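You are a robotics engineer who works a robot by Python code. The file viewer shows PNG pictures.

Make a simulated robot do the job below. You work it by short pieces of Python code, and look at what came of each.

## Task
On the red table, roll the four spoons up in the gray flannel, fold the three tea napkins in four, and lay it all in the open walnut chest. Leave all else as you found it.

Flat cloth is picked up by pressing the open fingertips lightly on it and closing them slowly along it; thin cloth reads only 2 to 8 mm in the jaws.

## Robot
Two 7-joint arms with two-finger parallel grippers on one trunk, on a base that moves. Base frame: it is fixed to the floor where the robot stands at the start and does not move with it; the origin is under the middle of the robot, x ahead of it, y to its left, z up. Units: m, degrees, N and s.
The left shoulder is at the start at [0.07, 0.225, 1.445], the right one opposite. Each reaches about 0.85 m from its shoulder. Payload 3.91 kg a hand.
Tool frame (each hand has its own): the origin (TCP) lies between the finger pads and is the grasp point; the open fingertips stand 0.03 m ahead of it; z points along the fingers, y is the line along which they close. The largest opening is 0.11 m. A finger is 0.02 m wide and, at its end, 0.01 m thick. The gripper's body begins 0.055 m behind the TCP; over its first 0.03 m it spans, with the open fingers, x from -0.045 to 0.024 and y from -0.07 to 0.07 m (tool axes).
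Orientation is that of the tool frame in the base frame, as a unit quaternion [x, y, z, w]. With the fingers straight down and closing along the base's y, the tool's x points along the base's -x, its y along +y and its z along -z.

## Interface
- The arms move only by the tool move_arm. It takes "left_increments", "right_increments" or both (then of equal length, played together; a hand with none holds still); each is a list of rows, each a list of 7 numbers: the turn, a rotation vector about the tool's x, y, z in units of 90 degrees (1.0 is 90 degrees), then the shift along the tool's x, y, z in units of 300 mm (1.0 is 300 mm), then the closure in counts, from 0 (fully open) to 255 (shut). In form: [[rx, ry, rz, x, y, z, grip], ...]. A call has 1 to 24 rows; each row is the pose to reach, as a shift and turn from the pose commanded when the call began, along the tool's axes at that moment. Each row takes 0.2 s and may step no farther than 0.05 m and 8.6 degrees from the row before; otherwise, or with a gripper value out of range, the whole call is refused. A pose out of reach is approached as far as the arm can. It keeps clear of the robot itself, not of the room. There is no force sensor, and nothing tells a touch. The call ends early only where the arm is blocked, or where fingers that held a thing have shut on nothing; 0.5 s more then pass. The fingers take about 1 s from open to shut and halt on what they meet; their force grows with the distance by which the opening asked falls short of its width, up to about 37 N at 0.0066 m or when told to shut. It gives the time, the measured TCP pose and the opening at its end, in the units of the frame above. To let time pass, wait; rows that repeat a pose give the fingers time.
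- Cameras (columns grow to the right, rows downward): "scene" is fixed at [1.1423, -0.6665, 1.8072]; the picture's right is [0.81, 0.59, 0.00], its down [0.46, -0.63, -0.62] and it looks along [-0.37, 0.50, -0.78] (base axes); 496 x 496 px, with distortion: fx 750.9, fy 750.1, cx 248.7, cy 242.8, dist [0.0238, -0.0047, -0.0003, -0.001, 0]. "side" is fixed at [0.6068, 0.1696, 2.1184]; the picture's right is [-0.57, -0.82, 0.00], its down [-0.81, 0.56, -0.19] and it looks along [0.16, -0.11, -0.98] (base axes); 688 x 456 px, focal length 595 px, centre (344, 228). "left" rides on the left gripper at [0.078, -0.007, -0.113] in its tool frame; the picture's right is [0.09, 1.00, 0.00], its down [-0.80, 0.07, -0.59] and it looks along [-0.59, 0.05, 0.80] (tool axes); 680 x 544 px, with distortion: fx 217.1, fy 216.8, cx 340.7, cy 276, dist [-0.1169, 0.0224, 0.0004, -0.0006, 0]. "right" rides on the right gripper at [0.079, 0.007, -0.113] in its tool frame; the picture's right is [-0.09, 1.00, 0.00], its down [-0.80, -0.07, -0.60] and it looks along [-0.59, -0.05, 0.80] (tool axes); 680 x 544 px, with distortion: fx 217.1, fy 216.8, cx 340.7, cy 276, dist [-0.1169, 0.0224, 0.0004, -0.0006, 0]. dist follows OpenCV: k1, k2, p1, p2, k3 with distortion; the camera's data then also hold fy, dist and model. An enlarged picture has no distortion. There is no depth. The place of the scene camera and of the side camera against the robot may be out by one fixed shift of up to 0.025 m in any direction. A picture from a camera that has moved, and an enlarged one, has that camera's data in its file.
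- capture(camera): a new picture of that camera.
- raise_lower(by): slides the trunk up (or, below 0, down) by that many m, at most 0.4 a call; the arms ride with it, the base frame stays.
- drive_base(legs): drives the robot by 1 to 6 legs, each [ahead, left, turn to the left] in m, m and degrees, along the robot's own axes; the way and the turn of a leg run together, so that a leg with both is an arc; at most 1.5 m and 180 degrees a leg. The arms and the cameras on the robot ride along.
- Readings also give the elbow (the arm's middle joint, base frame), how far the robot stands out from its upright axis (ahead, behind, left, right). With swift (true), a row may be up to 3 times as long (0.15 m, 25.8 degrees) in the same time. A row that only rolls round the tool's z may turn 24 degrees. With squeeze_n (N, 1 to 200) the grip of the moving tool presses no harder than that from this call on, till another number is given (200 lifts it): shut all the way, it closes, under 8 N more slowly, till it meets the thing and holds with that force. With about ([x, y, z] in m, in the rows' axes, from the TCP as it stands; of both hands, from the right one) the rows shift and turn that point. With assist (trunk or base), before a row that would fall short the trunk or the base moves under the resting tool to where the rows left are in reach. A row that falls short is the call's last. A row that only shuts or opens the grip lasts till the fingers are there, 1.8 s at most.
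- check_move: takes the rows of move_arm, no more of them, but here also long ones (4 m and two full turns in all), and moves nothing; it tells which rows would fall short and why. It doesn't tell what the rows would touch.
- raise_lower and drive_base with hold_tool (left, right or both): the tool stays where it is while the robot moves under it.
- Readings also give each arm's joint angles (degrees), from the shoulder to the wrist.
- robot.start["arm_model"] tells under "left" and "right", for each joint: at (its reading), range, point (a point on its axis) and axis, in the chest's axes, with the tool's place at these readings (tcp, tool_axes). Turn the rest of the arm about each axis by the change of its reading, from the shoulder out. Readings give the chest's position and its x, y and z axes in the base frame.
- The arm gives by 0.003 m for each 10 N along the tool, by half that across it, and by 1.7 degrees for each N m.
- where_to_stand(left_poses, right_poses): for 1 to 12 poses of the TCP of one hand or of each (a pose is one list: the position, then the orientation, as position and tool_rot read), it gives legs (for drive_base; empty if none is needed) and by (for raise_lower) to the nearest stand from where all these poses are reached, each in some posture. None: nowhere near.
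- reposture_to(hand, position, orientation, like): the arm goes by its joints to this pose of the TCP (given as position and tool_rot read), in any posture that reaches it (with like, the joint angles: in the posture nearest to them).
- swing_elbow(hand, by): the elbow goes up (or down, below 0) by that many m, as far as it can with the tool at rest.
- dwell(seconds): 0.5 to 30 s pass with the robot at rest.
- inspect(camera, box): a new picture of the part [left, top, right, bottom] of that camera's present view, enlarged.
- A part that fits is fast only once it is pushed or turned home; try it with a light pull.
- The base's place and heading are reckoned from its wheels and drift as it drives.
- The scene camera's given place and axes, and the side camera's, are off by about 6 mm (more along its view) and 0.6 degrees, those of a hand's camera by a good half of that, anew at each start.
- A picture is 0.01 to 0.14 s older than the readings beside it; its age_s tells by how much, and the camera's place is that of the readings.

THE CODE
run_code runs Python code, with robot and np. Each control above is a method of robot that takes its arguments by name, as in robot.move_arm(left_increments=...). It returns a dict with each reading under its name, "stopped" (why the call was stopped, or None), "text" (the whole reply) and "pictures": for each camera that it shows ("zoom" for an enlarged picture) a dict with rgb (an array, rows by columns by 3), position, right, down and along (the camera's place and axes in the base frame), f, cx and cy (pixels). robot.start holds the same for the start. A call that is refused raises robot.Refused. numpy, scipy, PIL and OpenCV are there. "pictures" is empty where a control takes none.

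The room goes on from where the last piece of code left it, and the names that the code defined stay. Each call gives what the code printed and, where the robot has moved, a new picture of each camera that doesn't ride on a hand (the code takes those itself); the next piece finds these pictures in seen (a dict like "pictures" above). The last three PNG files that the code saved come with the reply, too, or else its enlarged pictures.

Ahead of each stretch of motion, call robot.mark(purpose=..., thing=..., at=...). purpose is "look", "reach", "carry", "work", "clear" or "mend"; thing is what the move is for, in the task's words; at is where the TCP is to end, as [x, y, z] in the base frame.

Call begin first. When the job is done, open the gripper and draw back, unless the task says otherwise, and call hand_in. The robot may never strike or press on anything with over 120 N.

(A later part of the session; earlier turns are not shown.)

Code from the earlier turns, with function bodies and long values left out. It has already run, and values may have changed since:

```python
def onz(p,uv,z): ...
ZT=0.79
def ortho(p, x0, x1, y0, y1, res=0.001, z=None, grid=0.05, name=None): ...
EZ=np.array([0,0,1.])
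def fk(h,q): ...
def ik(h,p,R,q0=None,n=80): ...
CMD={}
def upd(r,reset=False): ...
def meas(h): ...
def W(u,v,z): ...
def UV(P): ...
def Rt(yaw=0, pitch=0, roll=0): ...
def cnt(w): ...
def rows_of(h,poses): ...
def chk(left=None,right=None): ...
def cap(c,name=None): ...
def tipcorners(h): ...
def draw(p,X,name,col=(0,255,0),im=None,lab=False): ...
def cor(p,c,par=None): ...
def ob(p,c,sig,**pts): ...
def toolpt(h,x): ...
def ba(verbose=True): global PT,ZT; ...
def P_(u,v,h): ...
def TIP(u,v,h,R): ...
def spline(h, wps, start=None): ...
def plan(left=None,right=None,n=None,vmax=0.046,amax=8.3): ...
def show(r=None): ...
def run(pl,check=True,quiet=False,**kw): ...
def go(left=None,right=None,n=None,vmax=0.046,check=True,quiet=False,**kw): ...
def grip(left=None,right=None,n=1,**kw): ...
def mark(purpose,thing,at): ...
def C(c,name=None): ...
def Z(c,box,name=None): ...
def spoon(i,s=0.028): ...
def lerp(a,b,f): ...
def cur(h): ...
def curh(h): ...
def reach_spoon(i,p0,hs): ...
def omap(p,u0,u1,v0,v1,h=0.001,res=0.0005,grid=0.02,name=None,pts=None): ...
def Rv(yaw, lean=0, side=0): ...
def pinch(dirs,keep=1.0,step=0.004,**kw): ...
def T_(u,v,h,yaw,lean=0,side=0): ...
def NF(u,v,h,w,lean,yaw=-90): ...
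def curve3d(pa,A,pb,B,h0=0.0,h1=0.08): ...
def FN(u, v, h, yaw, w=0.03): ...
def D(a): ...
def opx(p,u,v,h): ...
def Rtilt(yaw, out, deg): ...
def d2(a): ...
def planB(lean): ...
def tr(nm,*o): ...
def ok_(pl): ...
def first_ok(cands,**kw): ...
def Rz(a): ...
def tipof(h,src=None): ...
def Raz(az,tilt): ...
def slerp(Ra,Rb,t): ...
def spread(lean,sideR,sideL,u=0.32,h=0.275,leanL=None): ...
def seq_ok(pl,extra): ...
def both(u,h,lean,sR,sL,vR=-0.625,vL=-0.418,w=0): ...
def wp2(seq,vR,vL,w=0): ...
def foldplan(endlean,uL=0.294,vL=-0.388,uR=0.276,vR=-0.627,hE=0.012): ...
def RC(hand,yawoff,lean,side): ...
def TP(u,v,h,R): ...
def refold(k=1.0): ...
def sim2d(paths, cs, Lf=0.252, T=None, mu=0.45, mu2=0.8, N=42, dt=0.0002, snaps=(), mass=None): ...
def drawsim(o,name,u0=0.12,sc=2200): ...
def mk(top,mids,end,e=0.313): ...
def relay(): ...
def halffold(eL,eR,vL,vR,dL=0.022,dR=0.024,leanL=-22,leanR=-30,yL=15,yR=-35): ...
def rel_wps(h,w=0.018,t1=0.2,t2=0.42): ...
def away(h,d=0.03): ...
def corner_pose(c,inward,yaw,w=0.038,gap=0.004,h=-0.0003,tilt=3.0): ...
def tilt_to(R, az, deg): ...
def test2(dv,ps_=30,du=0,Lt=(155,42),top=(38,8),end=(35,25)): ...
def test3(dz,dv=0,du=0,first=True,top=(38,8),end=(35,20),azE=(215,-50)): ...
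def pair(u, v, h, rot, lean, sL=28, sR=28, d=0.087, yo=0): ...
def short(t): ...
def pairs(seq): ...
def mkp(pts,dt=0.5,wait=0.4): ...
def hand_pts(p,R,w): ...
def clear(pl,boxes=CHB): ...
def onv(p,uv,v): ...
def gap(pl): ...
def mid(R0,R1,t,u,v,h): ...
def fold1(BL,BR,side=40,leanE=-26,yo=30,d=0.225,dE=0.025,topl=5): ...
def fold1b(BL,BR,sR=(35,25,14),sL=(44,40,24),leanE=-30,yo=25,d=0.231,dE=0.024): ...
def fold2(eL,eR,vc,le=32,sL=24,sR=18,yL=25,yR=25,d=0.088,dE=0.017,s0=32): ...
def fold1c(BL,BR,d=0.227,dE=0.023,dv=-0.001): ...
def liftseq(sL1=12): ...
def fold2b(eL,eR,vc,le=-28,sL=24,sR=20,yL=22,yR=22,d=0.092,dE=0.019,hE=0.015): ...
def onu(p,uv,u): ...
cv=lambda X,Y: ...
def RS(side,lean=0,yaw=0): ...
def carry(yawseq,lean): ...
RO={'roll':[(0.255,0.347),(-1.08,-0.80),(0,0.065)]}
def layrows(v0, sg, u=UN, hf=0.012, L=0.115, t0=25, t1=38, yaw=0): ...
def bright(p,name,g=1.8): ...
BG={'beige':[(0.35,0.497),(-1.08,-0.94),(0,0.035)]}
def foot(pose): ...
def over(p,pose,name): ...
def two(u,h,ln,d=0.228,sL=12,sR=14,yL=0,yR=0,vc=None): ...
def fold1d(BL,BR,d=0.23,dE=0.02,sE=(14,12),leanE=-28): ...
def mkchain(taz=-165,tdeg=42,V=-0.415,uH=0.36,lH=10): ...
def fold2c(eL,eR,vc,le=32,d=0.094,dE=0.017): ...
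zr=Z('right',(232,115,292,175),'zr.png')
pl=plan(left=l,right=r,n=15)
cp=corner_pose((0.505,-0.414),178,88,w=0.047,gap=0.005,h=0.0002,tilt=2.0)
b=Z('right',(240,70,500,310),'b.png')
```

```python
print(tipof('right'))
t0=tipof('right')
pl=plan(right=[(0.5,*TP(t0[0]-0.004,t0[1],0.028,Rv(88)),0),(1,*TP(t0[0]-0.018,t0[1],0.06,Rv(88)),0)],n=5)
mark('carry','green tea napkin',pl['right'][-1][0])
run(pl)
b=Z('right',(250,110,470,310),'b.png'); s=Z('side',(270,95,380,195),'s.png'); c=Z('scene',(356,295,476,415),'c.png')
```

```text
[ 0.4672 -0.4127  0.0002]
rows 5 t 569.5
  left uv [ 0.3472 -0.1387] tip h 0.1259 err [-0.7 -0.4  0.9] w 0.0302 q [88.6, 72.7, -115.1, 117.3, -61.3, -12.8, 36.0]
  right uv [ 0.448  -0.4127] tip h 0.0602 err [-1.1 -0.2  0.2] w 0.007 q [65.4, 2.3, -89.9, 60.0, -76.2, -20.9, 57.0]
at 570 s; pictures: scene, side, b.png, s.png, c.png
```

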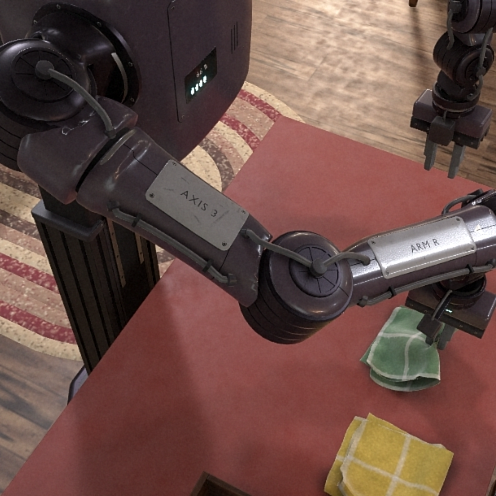

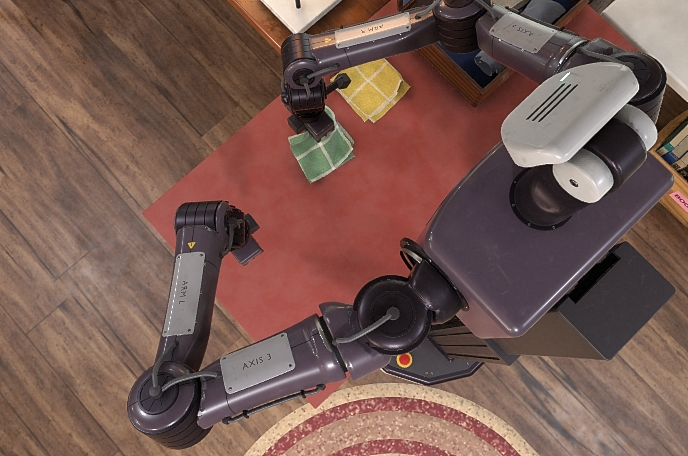

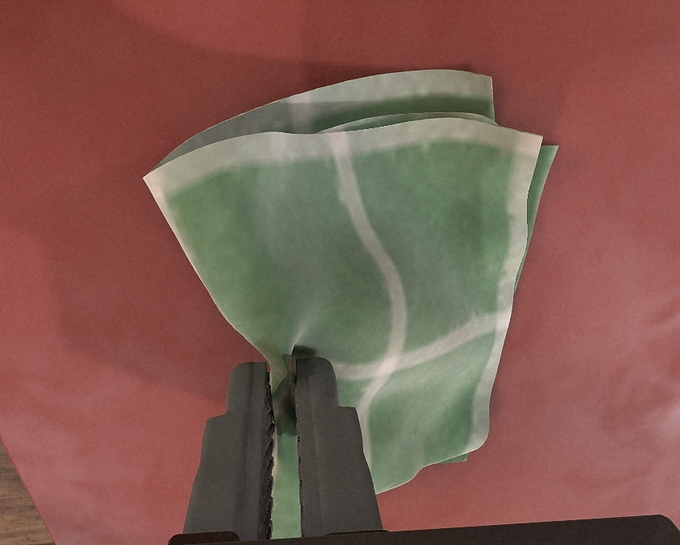

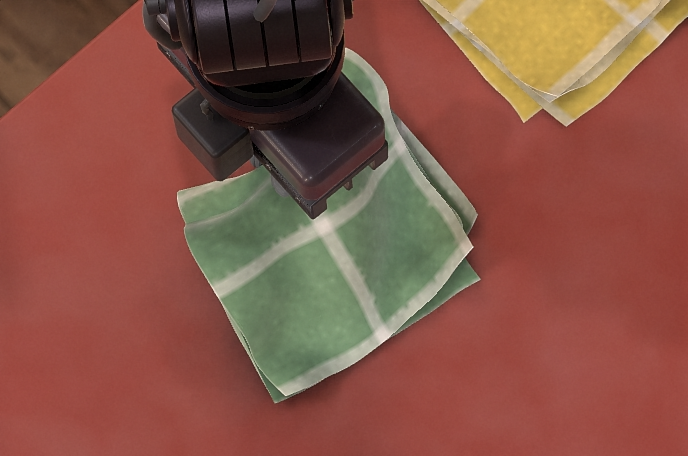

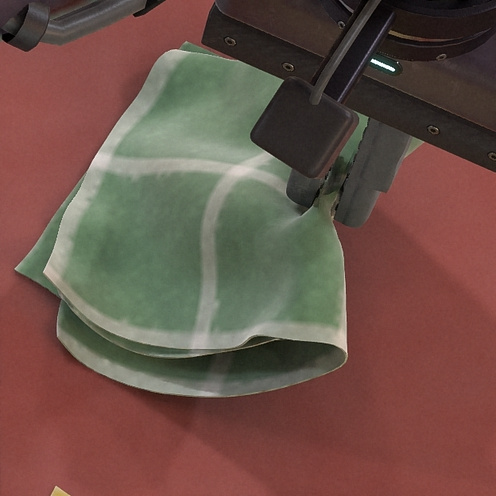

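```python
pl=plan(right=[(0.5,*TP(0.432,t0[1],0.096,Rv(88)),0),(1,*TP(0.42,t0[1]-0.003,0.132,Rv(86)),0)],n=6)
mark('carry','green tea napkin',pl['right'][-1][0])
run(pl)
b=Z('right',(250,110,470,310),'b.png'); s=Z('side',(270,95,380,195),'s.png'); c=Z('scene',(356,285,486,415),'c.png')
```

```text
rows 6 t 571.2
  left uv [ 0.3474 -0.1388] tip h 0.1257 err [-0.4 -0.5  0.7] w 0.0302 q [88.6, 72.6, -115.1, 117.2, -61.3, -12.8, 36.0]
  right uv [ 0.4187 -0.4157] tip h 0.1319 err [-1.3 -0.2 -0.1] w 0.007 q [81.8, 6.6, -102.1, 80.8, -75.7, -6.3, 78.3]
at 572 s; pictures: scene, side, b.png, s.png, c.png
```

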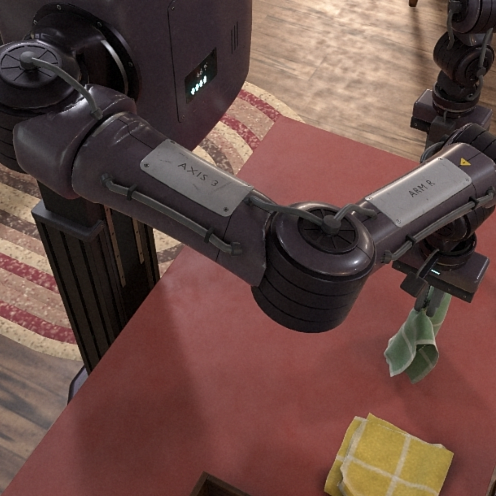

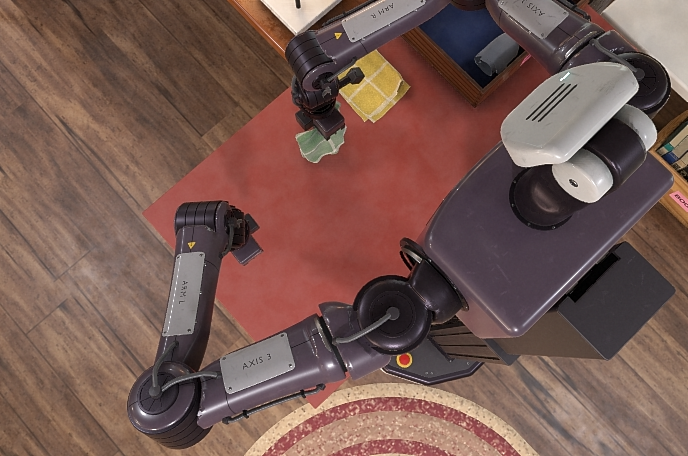

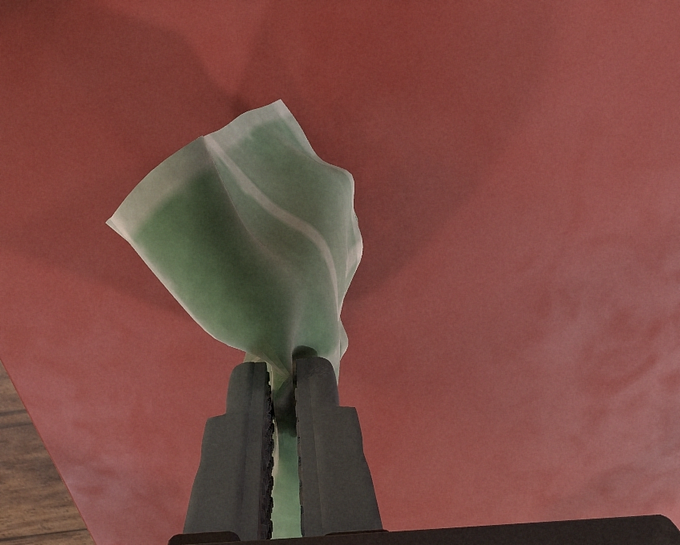

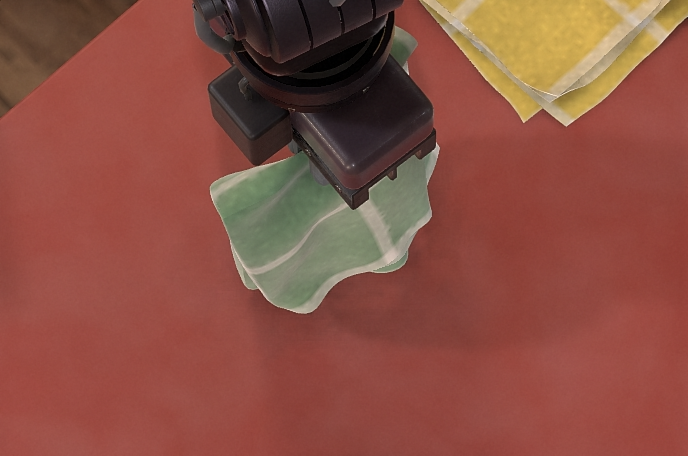

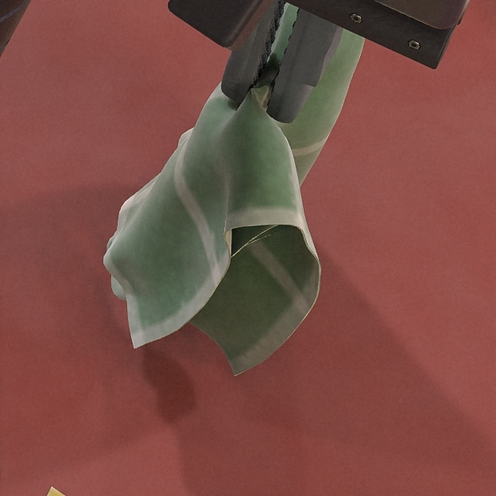

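```python
tr('top corner',(c,(134,347)),(b,(281,99)))
tr('spine right',(c,(303,228)),(b,(107,221)))
tr('top edge',(c,(230,265)),(b,(204,135)))
tr('near bulge',(c,(103,262)),(b,(353,178)))
for h in (0.0,0.01,0.02,0.03): print(h,UV(onz(c,(236,375),ZT+h)))
print('left spine',[UV(onz(s,(210,187),ZT+h)).round(3) for h in (0.1,0.12,0.14)])
print('left low',[UV(onz(s,(305,313),ZT+h)).round(3) for h in (0.01,0.03)])
l_=C('left','l.png')
```

```text
top corner [ 0.4088 -0.4839  0.0405] [0.0009, 0.0009]
spine right [ 0.4507 -0.4719  0.1453] [0.0006, 0.0006]
top edge [ 0.4302 -0.4822  0.1185] [0.0013, 0.0013]
near bulge [ 0.3845 -0.4533  0.0382] [0.001, 0.001]
0.0 [ 0.4457 -0.4537  0.7999]
0.01 [ 0.4459 -0.4595  0.8099]
0.02 [ 0.4461 -0.4653  0.8199]
0.03 [ 0.4464 -0.4712  0.8299]
left spine [array([ 0.451, -0.372,  0.9  ]), array([ 0.445, -0.368,  0.92 ]), array([ 0.439, -0.365,  0.94 ])]
left low [array([ 0.398, -0.379,  0.81 ]), array([ 0.393, -0.376,  0.83 ])]
at 573 s; pictures: l.png
```

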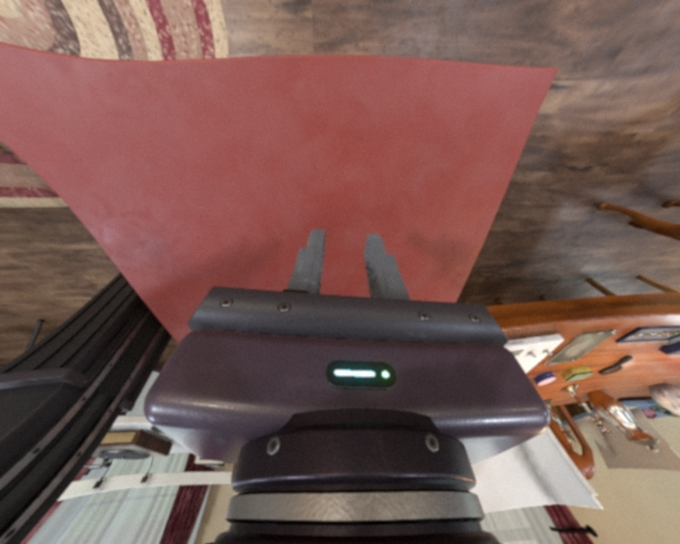

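```python
UG=0.432
r=[(0.26,*TP(0.422,-0.52,0.19,Rv(62)),0),(0.52,*TP(0.428,-0.69,0.218,Rv(25,0,8)),0),(0.76,*TP(UG,-0.805,0.208,Rv(-3,0,18)),0),(1,*TP(UG,-0.797,0.13,Rv(-5,0,22)),0)]
pl=plan(right=r,n=21)
print(len(pl['right']),ok_(pl),clear(pl))
print([ (round(float(UV(p+0.03*R[:,2])[1]),3),round(float((p+0.03*R[:,2])[2]-ZT),3)) for p,R,w in pl['right']])
mark('carry','green tea napkin',pl['right'][-1][0])
run(pl)
b=C('right','b.png'); z=Z('right',(220,90,480,320),'z.png'); s=Z('side',(390,0,520,110),'s.png')
```

```text
21 OK {}
[(-0.426, 0.141), (-0.442, 0.152), (-0.462, 0.164), (-0.485, 0.176), (-0.509, 0.186), (-0.534, 0.194), (-0.564, 0.201), (-0.597, 0.207), (-0.631, 0.213), (-0.663, 0.217), (-0.692, 0.218), (-0.721, 0.218), (-0.752, 0.216), (-0.779, 0.214), (-0.798, 0.211), (-0.805, 0.208), (-0.804, 0.198), (-0.802, 0.18), (-0.8, 0.159), (-0.798, 0.141), (-0.797, 0.13)]
rows 21 t 577.4
  left uv [ 0.3472 -0.1398] tip h 0.1261 err [-0.5 -1.5  1.1] w 0.0302 q [88.6, 72.7, -115.1, 117.1, -61.3, -12.7, 35.8]
  right uv [ 0.4308 -0.8089] tip h 0.1293 err [-1.1 -0.8 -0.7] w 0.0027 q [84.6, 68.3, -109.3, 85.2, -58.4, 20.6, 113.2]
at 578 s; pictures: scene, side, b.png, z.png, s.png
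```

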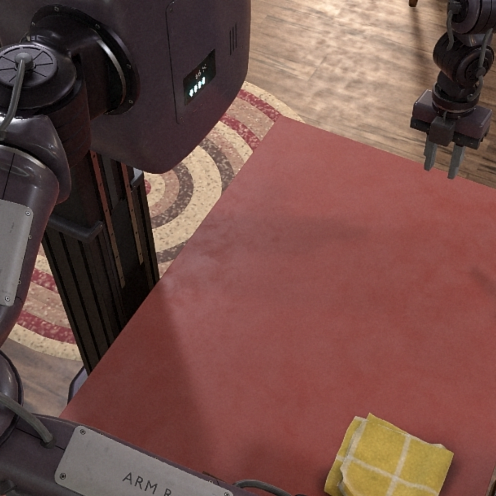

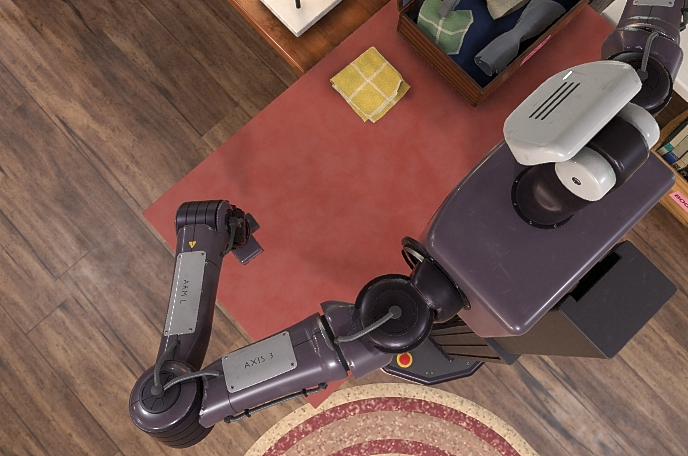

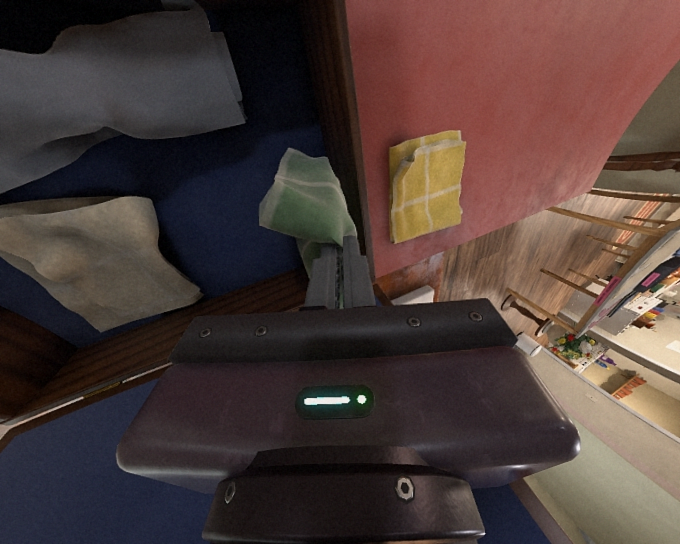

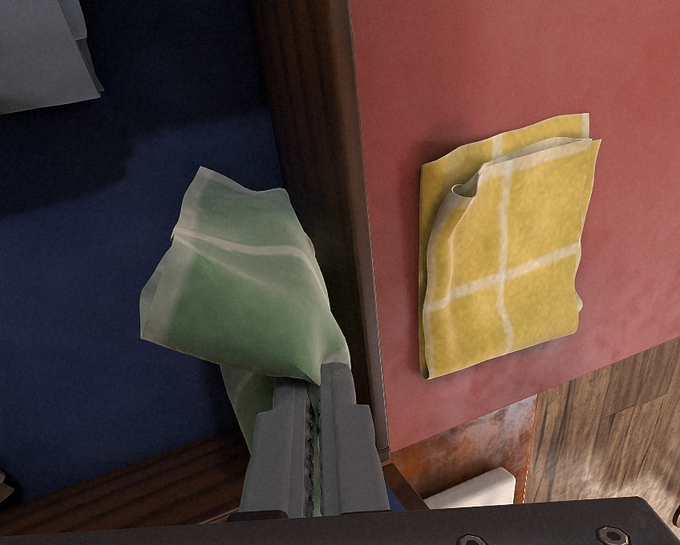

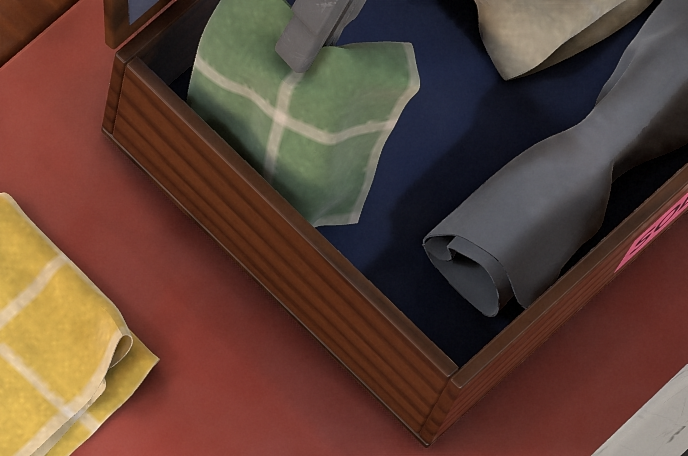

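```python
q=tr('top corner',(z,(201,167)),(s,(357,222)))
tr('bulge',(z,(287,191)),(s,(316,226)))
tr('spine near',(z,(140,338)),(s,(412,44)))
def lay2(v0,v1,u,hf,L,yaw=-5,t0=22,t1=38,hE=0.014):
    S=[(0.0,1.06),(0.17,0.93),(0.38,0.80),(0.6,0.62),(0.79,0.42),(0.92,0.25),(1,None)];out=[]
    for i,(x,f) in enumerate(S):
        h=hf+(L*f if f else hE)
        out.append((*TP(u,lerp(v0,v1,x),h,Rv(yaw,0,lerp(t0,t1,i/(len(S)-1)))),0))
    return {'right':out}
pl=lay2(-0.792,-0.895,UG,0.012,0.098)
print(ok_(pl),clear(pl),clear(pl,RO),clear(pl,BG))
```

```text
top corner [ 0.3641 -0.8008  0.0355] [0.0003, 0.0003]
bulge [ 0.3758 -0.7717  0.0558] [0.0023, 0.0023]
spine near [ 0.3958 -0.847   0.13  ] [0.0007, 0.0007]
OK {('right', 'left wall'): (0.044, 0), ('right', 'lid2'): (0.0491, 5), ('right', 'lid0'): (0.0366, 6), ('right', 'lid1'): (0.0421, 6), ('right', 'far wall'): (0.0321, 6)} {} {('right', 'beige'): (0.0122, 6)}
at 578 s; pictures: scene, side
```

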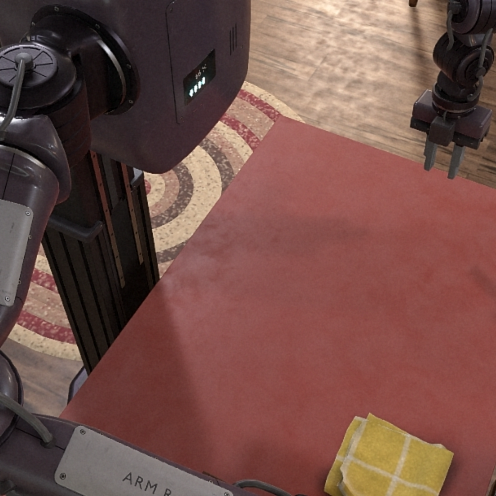

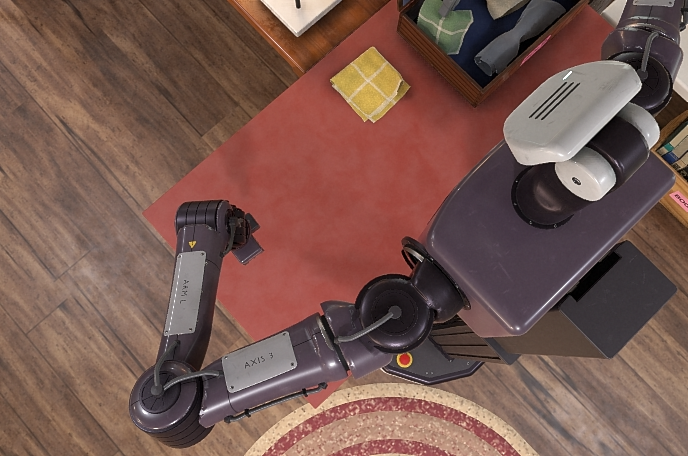

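```python
pl=lay2(-0.792,-0.897,UG-0.001,0.012,0.098)
mark('carry','green tea napkin',pl['right'][-1][0])
run(pl)
z=Z('right',(230,60,530,320),'z.png'); bright(z,'z.png',1.5); s=Z('side',(390,0,520,110),'s.png')
```

```text
rows 7 t 580.5
  left uv [ 0.3473 -0.1399] tip h 0.1261 err [-0.4 -1.6  1.1] w 0.0302 q [88.7, 72.8, -115.1, 117.2, -61.3, -12.7, 35.8]
  right uv [ 0.4302 -0.9162] tip h 0.0258 err [-0.7 -0.8 -0.2] w 0.0027 q [62.6, 46.0, -122.4, 27.6, -39.3, 69.1, 98.7]
at 581 s; pictures: scene, side, z.png, s.png
```

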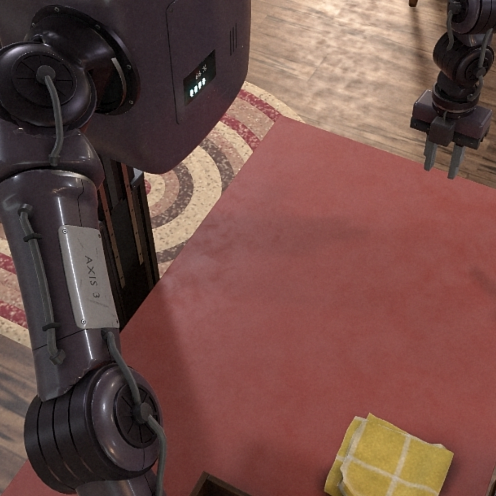

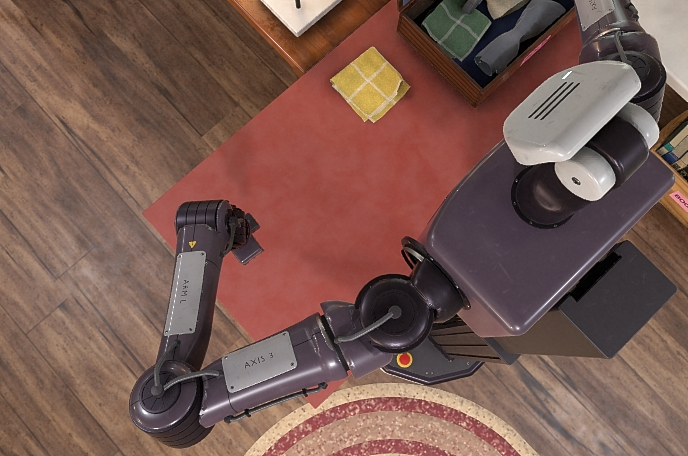

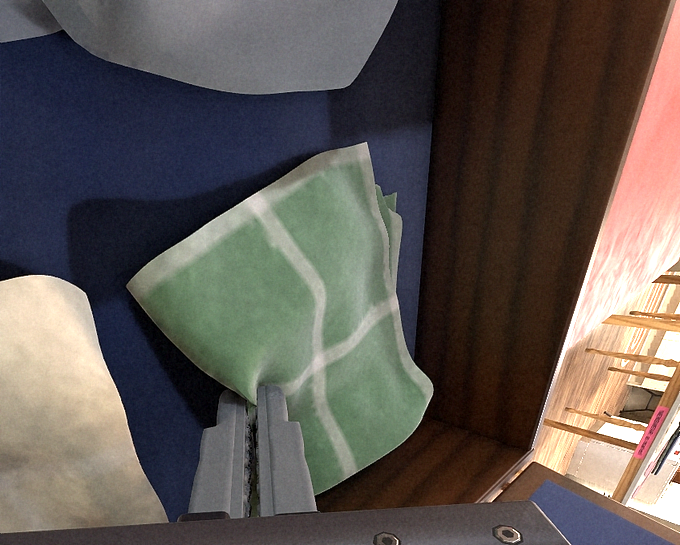

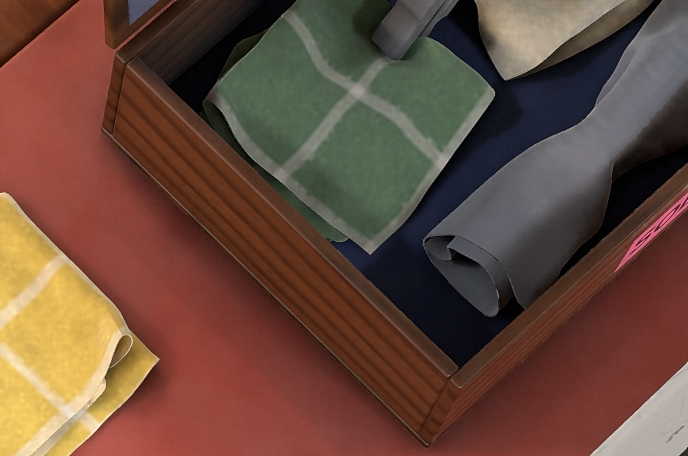

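```python
p,R=CMD['right']
pa,_=away('right',0.03)
r=[(0.25,p+EZ*0.002,R,0.019),(0.4,p+EZ*0.003-R[:,2]*0.002,R,0.02),(0.68,pa+EZ*0.004,R,0.022),(1,*TP(0.425,-0.905,0.125,Rv(3,0,20)),0.03)]
pl=plan(right=r,n=10)
print(len(pl['right']),ok_(pl),clear(pl),clear(pl,BG))
mark('clear','green tea napkin',pl['right'][-1][0])
run(pl)
b=C('right');bright(b,'b.png',1.4);z=Z('right',(250,110,480,310),'z.png'); bright(z,'z.png',1.5); s=Z('side',(390,0,520,110),'s.png');bright(s,'s.png',1.4)
```

```text
11 OK {('right', 'far wall'): (0.0331, 0), ('right', 'lid0'): (0.0377, 0), ('right', 'lid1'): (0.0431, 6)} {('right', 'beige'): (0.0002, 6)}
rows 11 t 584.6
  left uv [ 0.3471 -0.1402] tip h 0.1263 err [-0.5 -1.9  1.3] w 0.0302 q [88.7, 72.7, -115.1, 117.2, -61.3, -12.7, 35.8]
  right uv [ 0.4238 -0.9162] tip h 0.1255 err [-1.  -1.1  0.5] w 0.031 q [92.0, 68.1, -122.8, 69.9, -58.9, 30.7, 91.7]
at 585 s; pictures: scene, side, b.png, z.png, s.png
```

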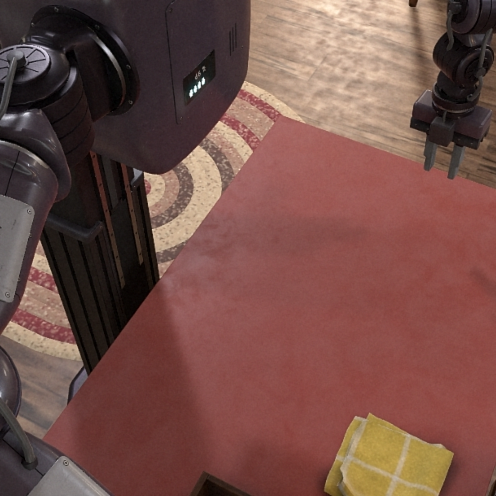

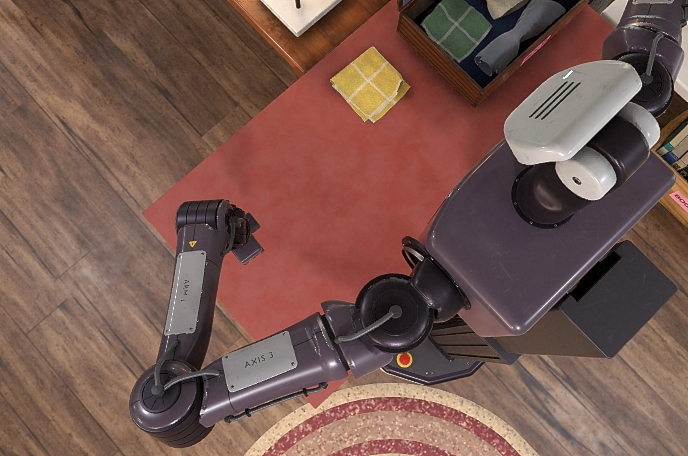

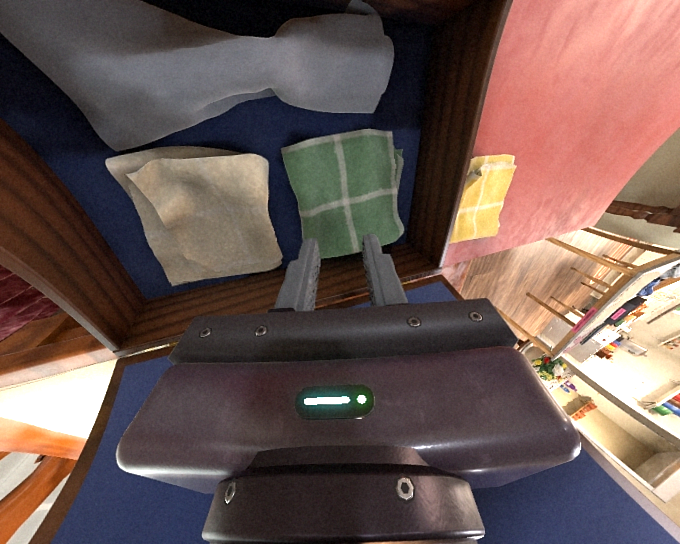

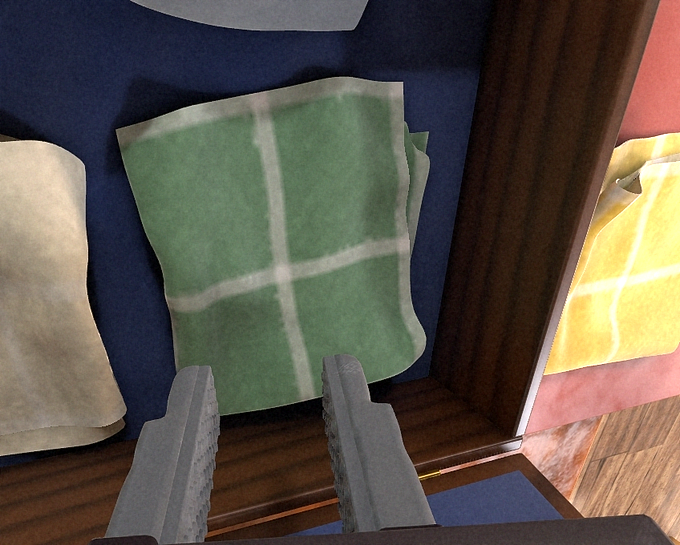

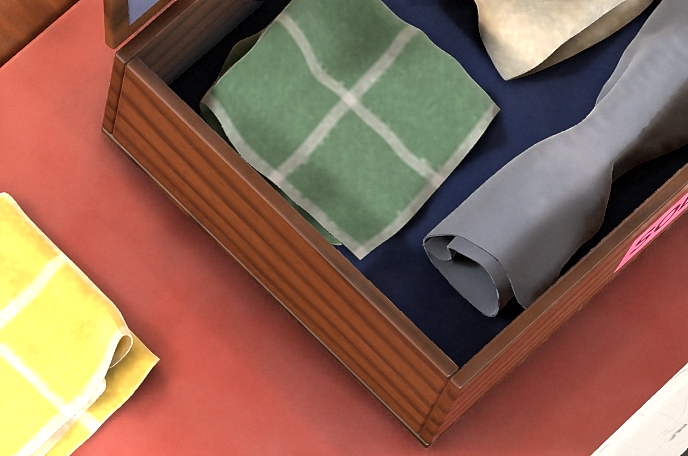

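```python
tr('top near-left',(z,(403,82)),(s,(360,259)))
tr('spine near',(z,(116,129)),(s,(500,109)))
tr('far-left',(z,(426,345)),(s,(201,104)))
tr('centre',(z,(282,272)),(s,(347,98)))
tr('spine mid',(z,(169,303)),(s,(418,28)))
ys=Z('side',(320,40,420,130),'ys.png'); yc=Z('scene',(315,400,465,496),'yc.png')
_=omap(ys,0.35,0.56,-0.72,-0.5,h=0.008,res=0.0004,name='o.png')
```

```text
top near-left [ 0.3525 -0.7983  0.0107] [0.0003, 0.0003]
spine near [ 0.3638 -0.9257  0.0097] [0.0005, 0.0005]
far-left [ 0.4724 -0.7839  0.0381] [0.0034, 0.0034]
centre [ 0.4264 -0.8597  0.0185] [0.0011, 0.0011]
spine mid [ 0.4289 -0.9173  0.0265] [0.0002, 0.0002]
at 585 s; pictures: ys.png, yc.png, o.png
```

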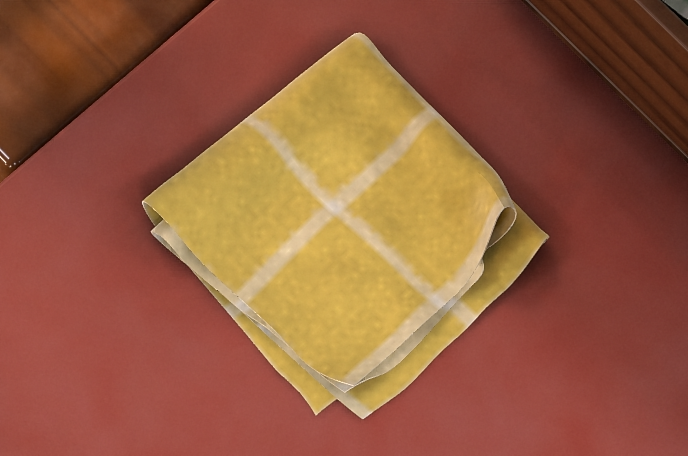

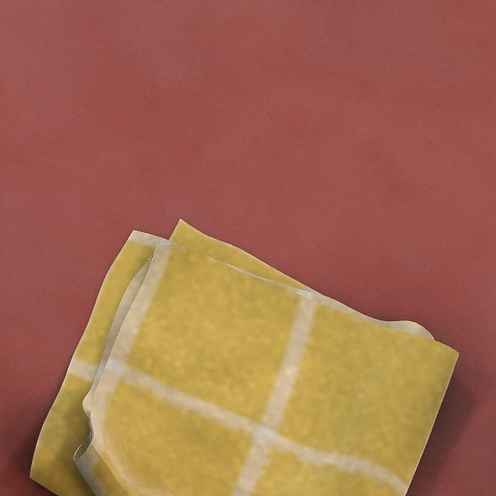

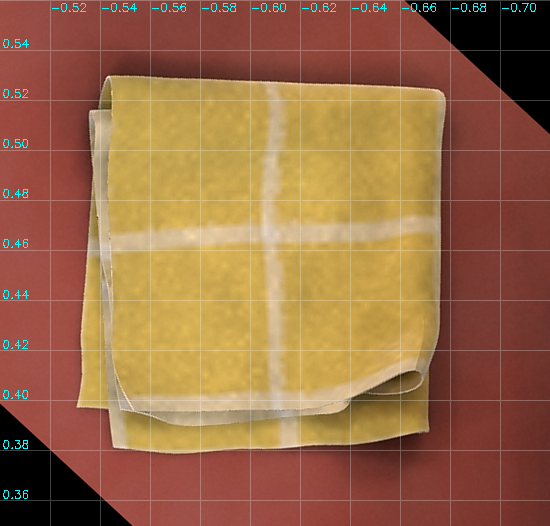

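```python
cp=corner_pose((0.528,-0.609),177.5,87.5,w=0.047,gap=0.005,h=0.0002,tilt=2.0)
r=[(0.36,*TP(0.42,-0.77,0.135,Rv(30,0,10)),0.038),(0.72,*TP(0.46,-0.64,0.10,Rv(67,0,2)),0.047),(1,*cp(0.045))]
pl=plan(right=r,n=13)
print(len(pl['right']),ok_(pl),clear(pl),clear({'right':[cp()]}),seq_ok(pl,{'right':[cp()]}))
mark('reach','yellow tea napkin',pl['right'][-1][0])
run(pl)
b=Z('right',(230,80,520,320),'b.png'); over(b,cp(),'b.png'); s=Z('side',(390,0,520,110),'s.png');bright(s,'s.png',1.4)
```

```text
14 OK {('right', 'lid2'): (0.0221, 6), ('right', 'lid3'): (0.0256, 6), ('right', 'left wall'): (0.0416, 6), ('right', 'lid4'): (0.0325, 6), ('right', 'lid5'): (0.0455, 6), ('right', 'lid1'): (0.0367, 13)} {('right', 'lid0'): (0.0354, 0), ('right', 'lid1'): (0.0346, 0), ('right', 'lid2'): (0.0346, 0), ('right', 'lid3'): (0.0432, 0)} every row is in reach
rows 14 t 588.5
  left uv [ 0.3474 -0.1387] tip h 0.1258 err [-0.5 -0.4  0.8] w 0.0302 q [88.6, 72.8, -115.1, 117.3, -61.2, -12.8, 35.8]
  right uv [ 0.5103 -0.6093] tip h 0.0449 err [-0.1 -1.1 -0.1] w 0.047 q [83.9, 19.2, -125.0, 65.3, -54.4, 10.7, 53.3]
at 589 s; pictures: scene, side, b.png, s.png
```

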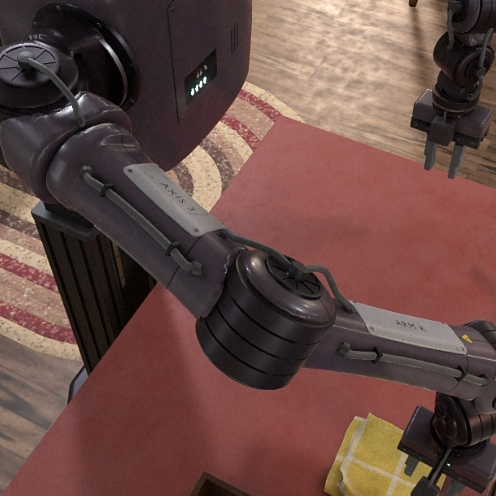

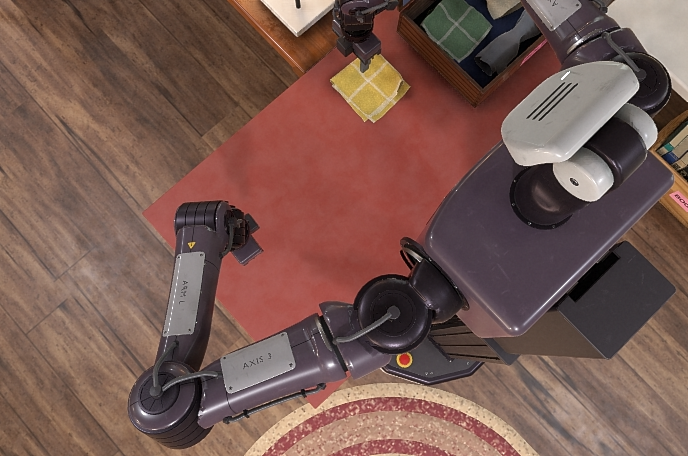

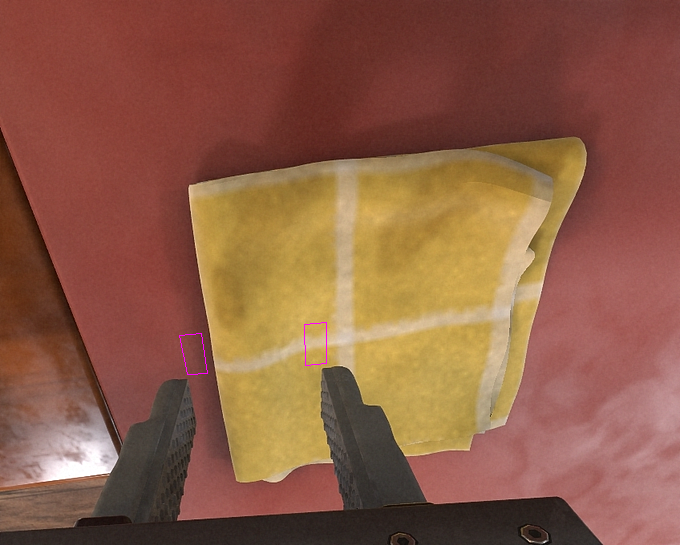

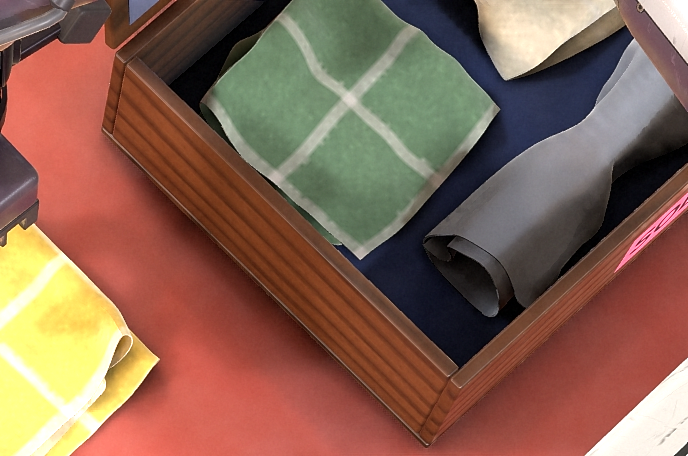

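```python
cp=corner_pose((0.5265,-0.610),177.5,87.5,w=0.047,gap=0.005,h=0.0002,tilt=2.0)
mark('reach','yellow tea napkin',cp()[0])
run({'right':[cp(0.024),cp(0.008),cp()]},quiet=True)
pinch({'right':D(177.5)},keep=0.9)
b=Z('right',(240,70,500,310),'b.png'); s=Z('side',(320,40,420,130),'s.png'); z1=Z('right',(300,215,385,315),'z1.png')
```

```text
rows 12 t 592.3
  left uv [ 0.3473 -0.1386] tip h 0.1257 err [-0.6 -0.3  0.7] w 0.0302 q [88.6, 72.8, -115.1, 117.2, -61.2, -12.8, 35.8]
  right uv [ 0.4896 -0.6084] tip h 0.0017 err [-0.2 -0.1  1.5] w 0.0088 q [78.4, 18.7, -125.2, 63.7, -51.1, 7.4, 52.8]
at 592 s; pictures: scene, side, b.png, s.png, z1.png
```

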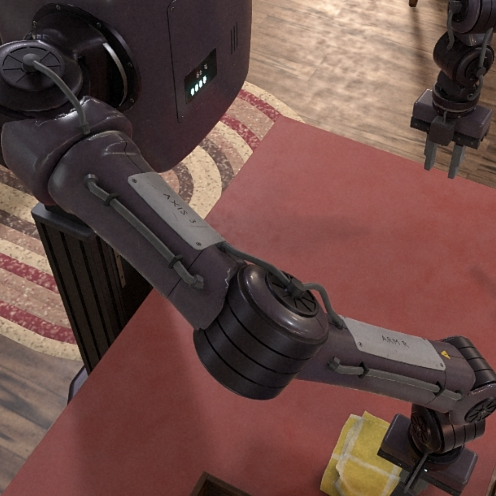

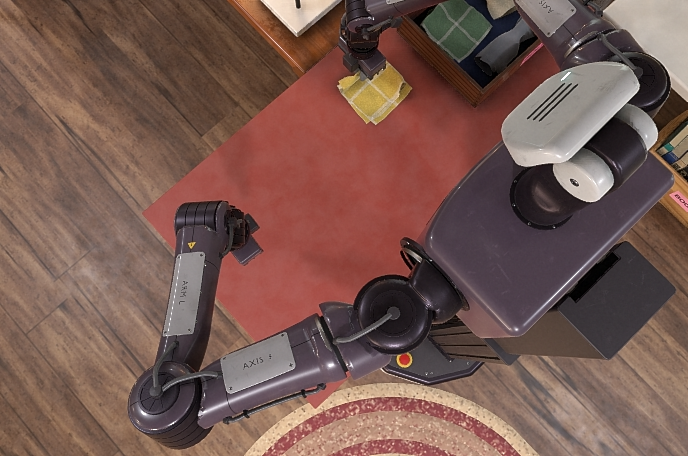

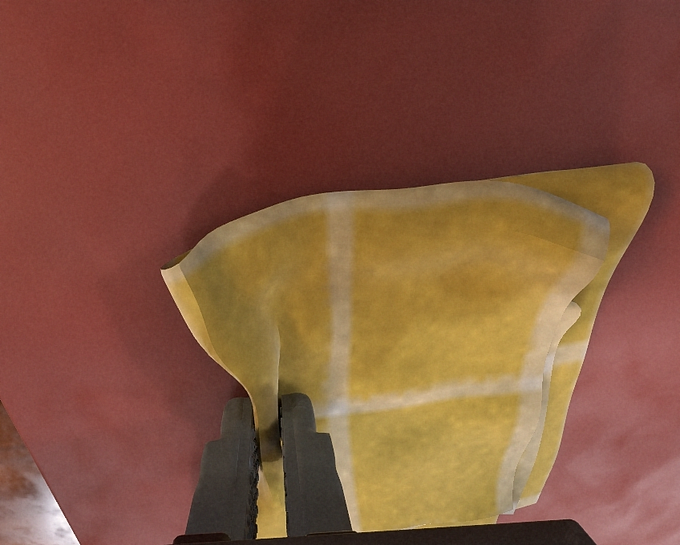

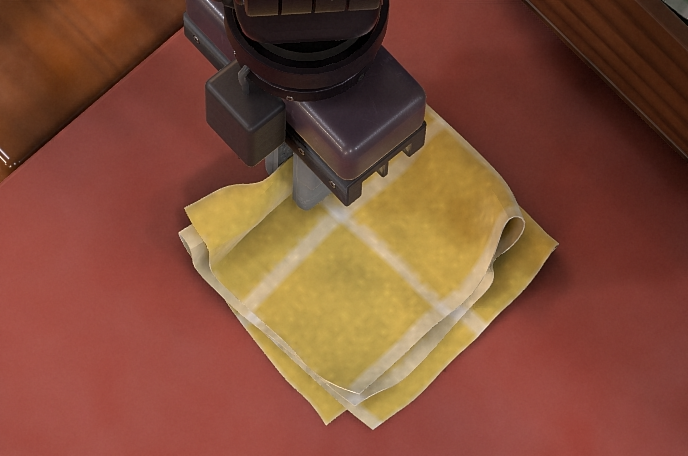

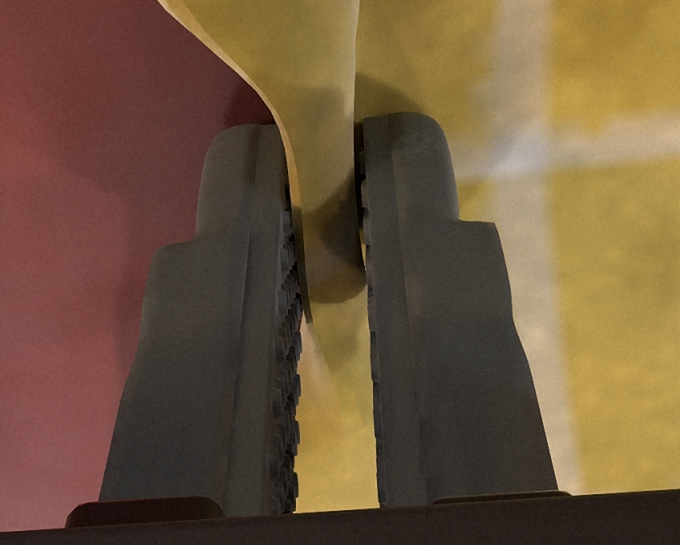

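```python
t0=tipof('right');print(t0)
pl=plan(right=[(0.5,*TP(t0[0]-0.004,t0[1],0.028,Rv(87.5)),0),(1,*TP(t0[0]-0.018,t0[1],0.06,Rv(87.5)),0)],n=5)
mark('carry','yellow tea napkin',pl['right'][-1][0])
run(pl)
b=Z('right',(250,110,470,310),'b.png'); s=Z('side',(325,50,415,130),'s.png'); c=Z('scene',(316,386,446,496),'c.png')
```

```text
[ 0.4887 -0.6083  0.0002]
rows 5 t 593.9
  left uv [ 0.3475 -0.1387] tip h 0.1257 err [-0.4 -0.4  0.7] w 0.0302 q [88.6, 72.8, -115.1, 117.2, -61.2, -12.7, 35.8]
  right uv [ 0.4703 -0.6093] tip h 0.0603 err [-0.2 -1.   0.3] w 0.0025 q [86.7, 26.8, -123.6, 81.2, -54.7, 2.1, 58.3]
at 594 s; pictures: scene, side, b.png, s.png, c.png
```

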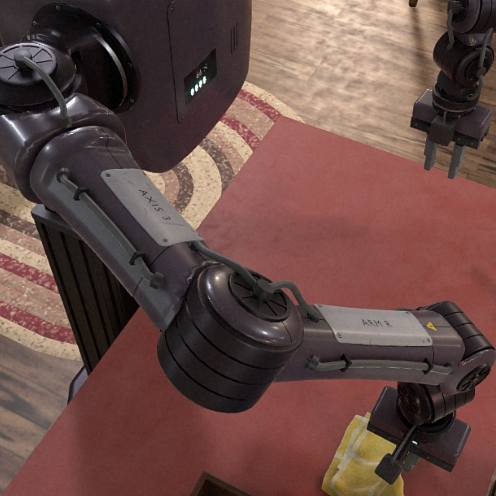

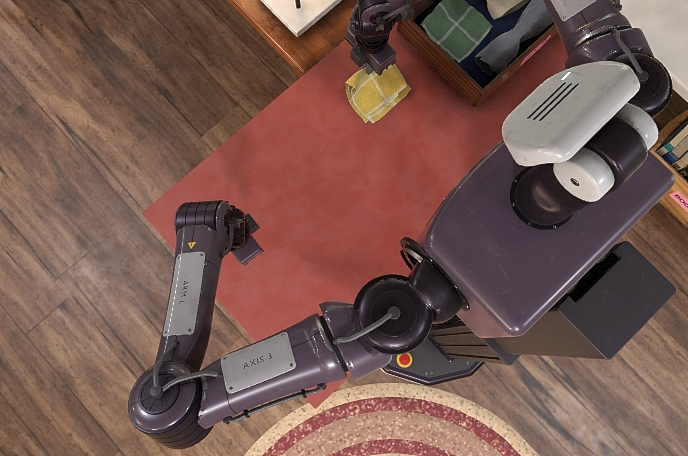

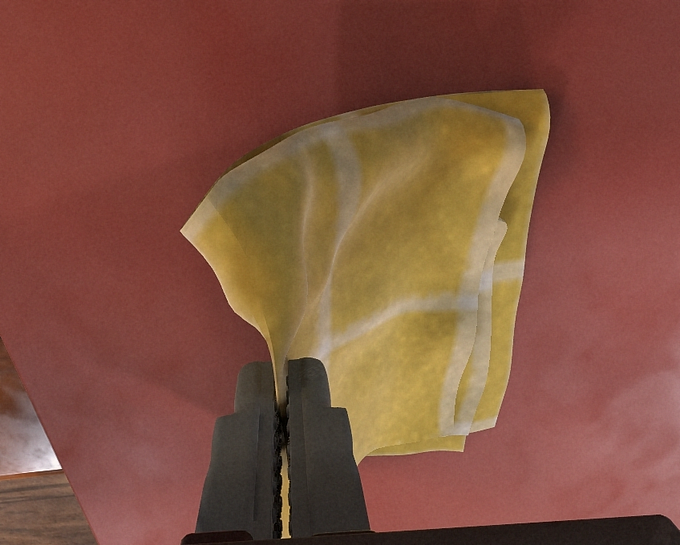

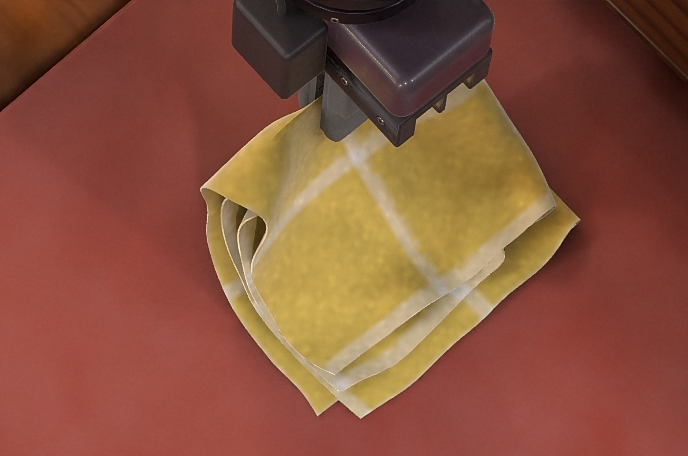

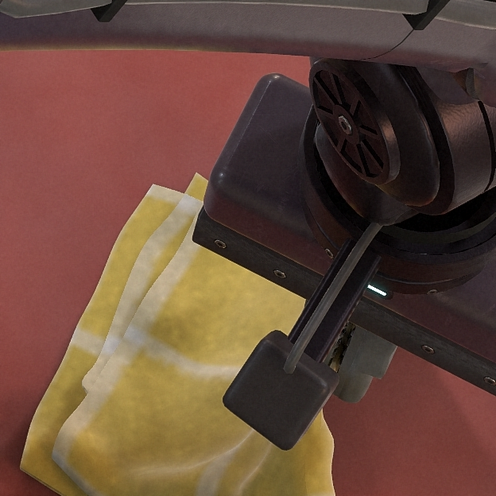

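```python
pl=plan(right=[(0.5,*TP(0.452,t0[1],0.094,Rv(86)),0),(1,*TP(0.438,t0[1]-0.003,0.128,Rv(82)),0)],n=6)
print(clear(pl))
mark('carry','yellow tea napkin',pl['right'][-1][0])
run(pl)
b=Z('right',(250,110,470,310),'b.png'); s=Z('side',(325,40,415,120),'s.png'); c=Z('scene',(306,376,446,496),'c.png')
```

```text
{}
rows 6 t 595.5
  left uv [ 0.3473 -0.1389] tip h 0.1258 err [-0.5 -0.6  0.8] w 0.0302 q [88.6, 72.7, -115.2, 117.1, -61.1, -12.7, 35.8]
  right uv [ 0.4373 -0.6122] tip h 0.1279 err [-0.6 -1.  -0.1] w 0.0025 q [94.7, 34.7, -120.4, 97.3, -61.8, 0.0, 69.6]
at 597 s; pictures: scene, side, b.png, s.png, c.png
```

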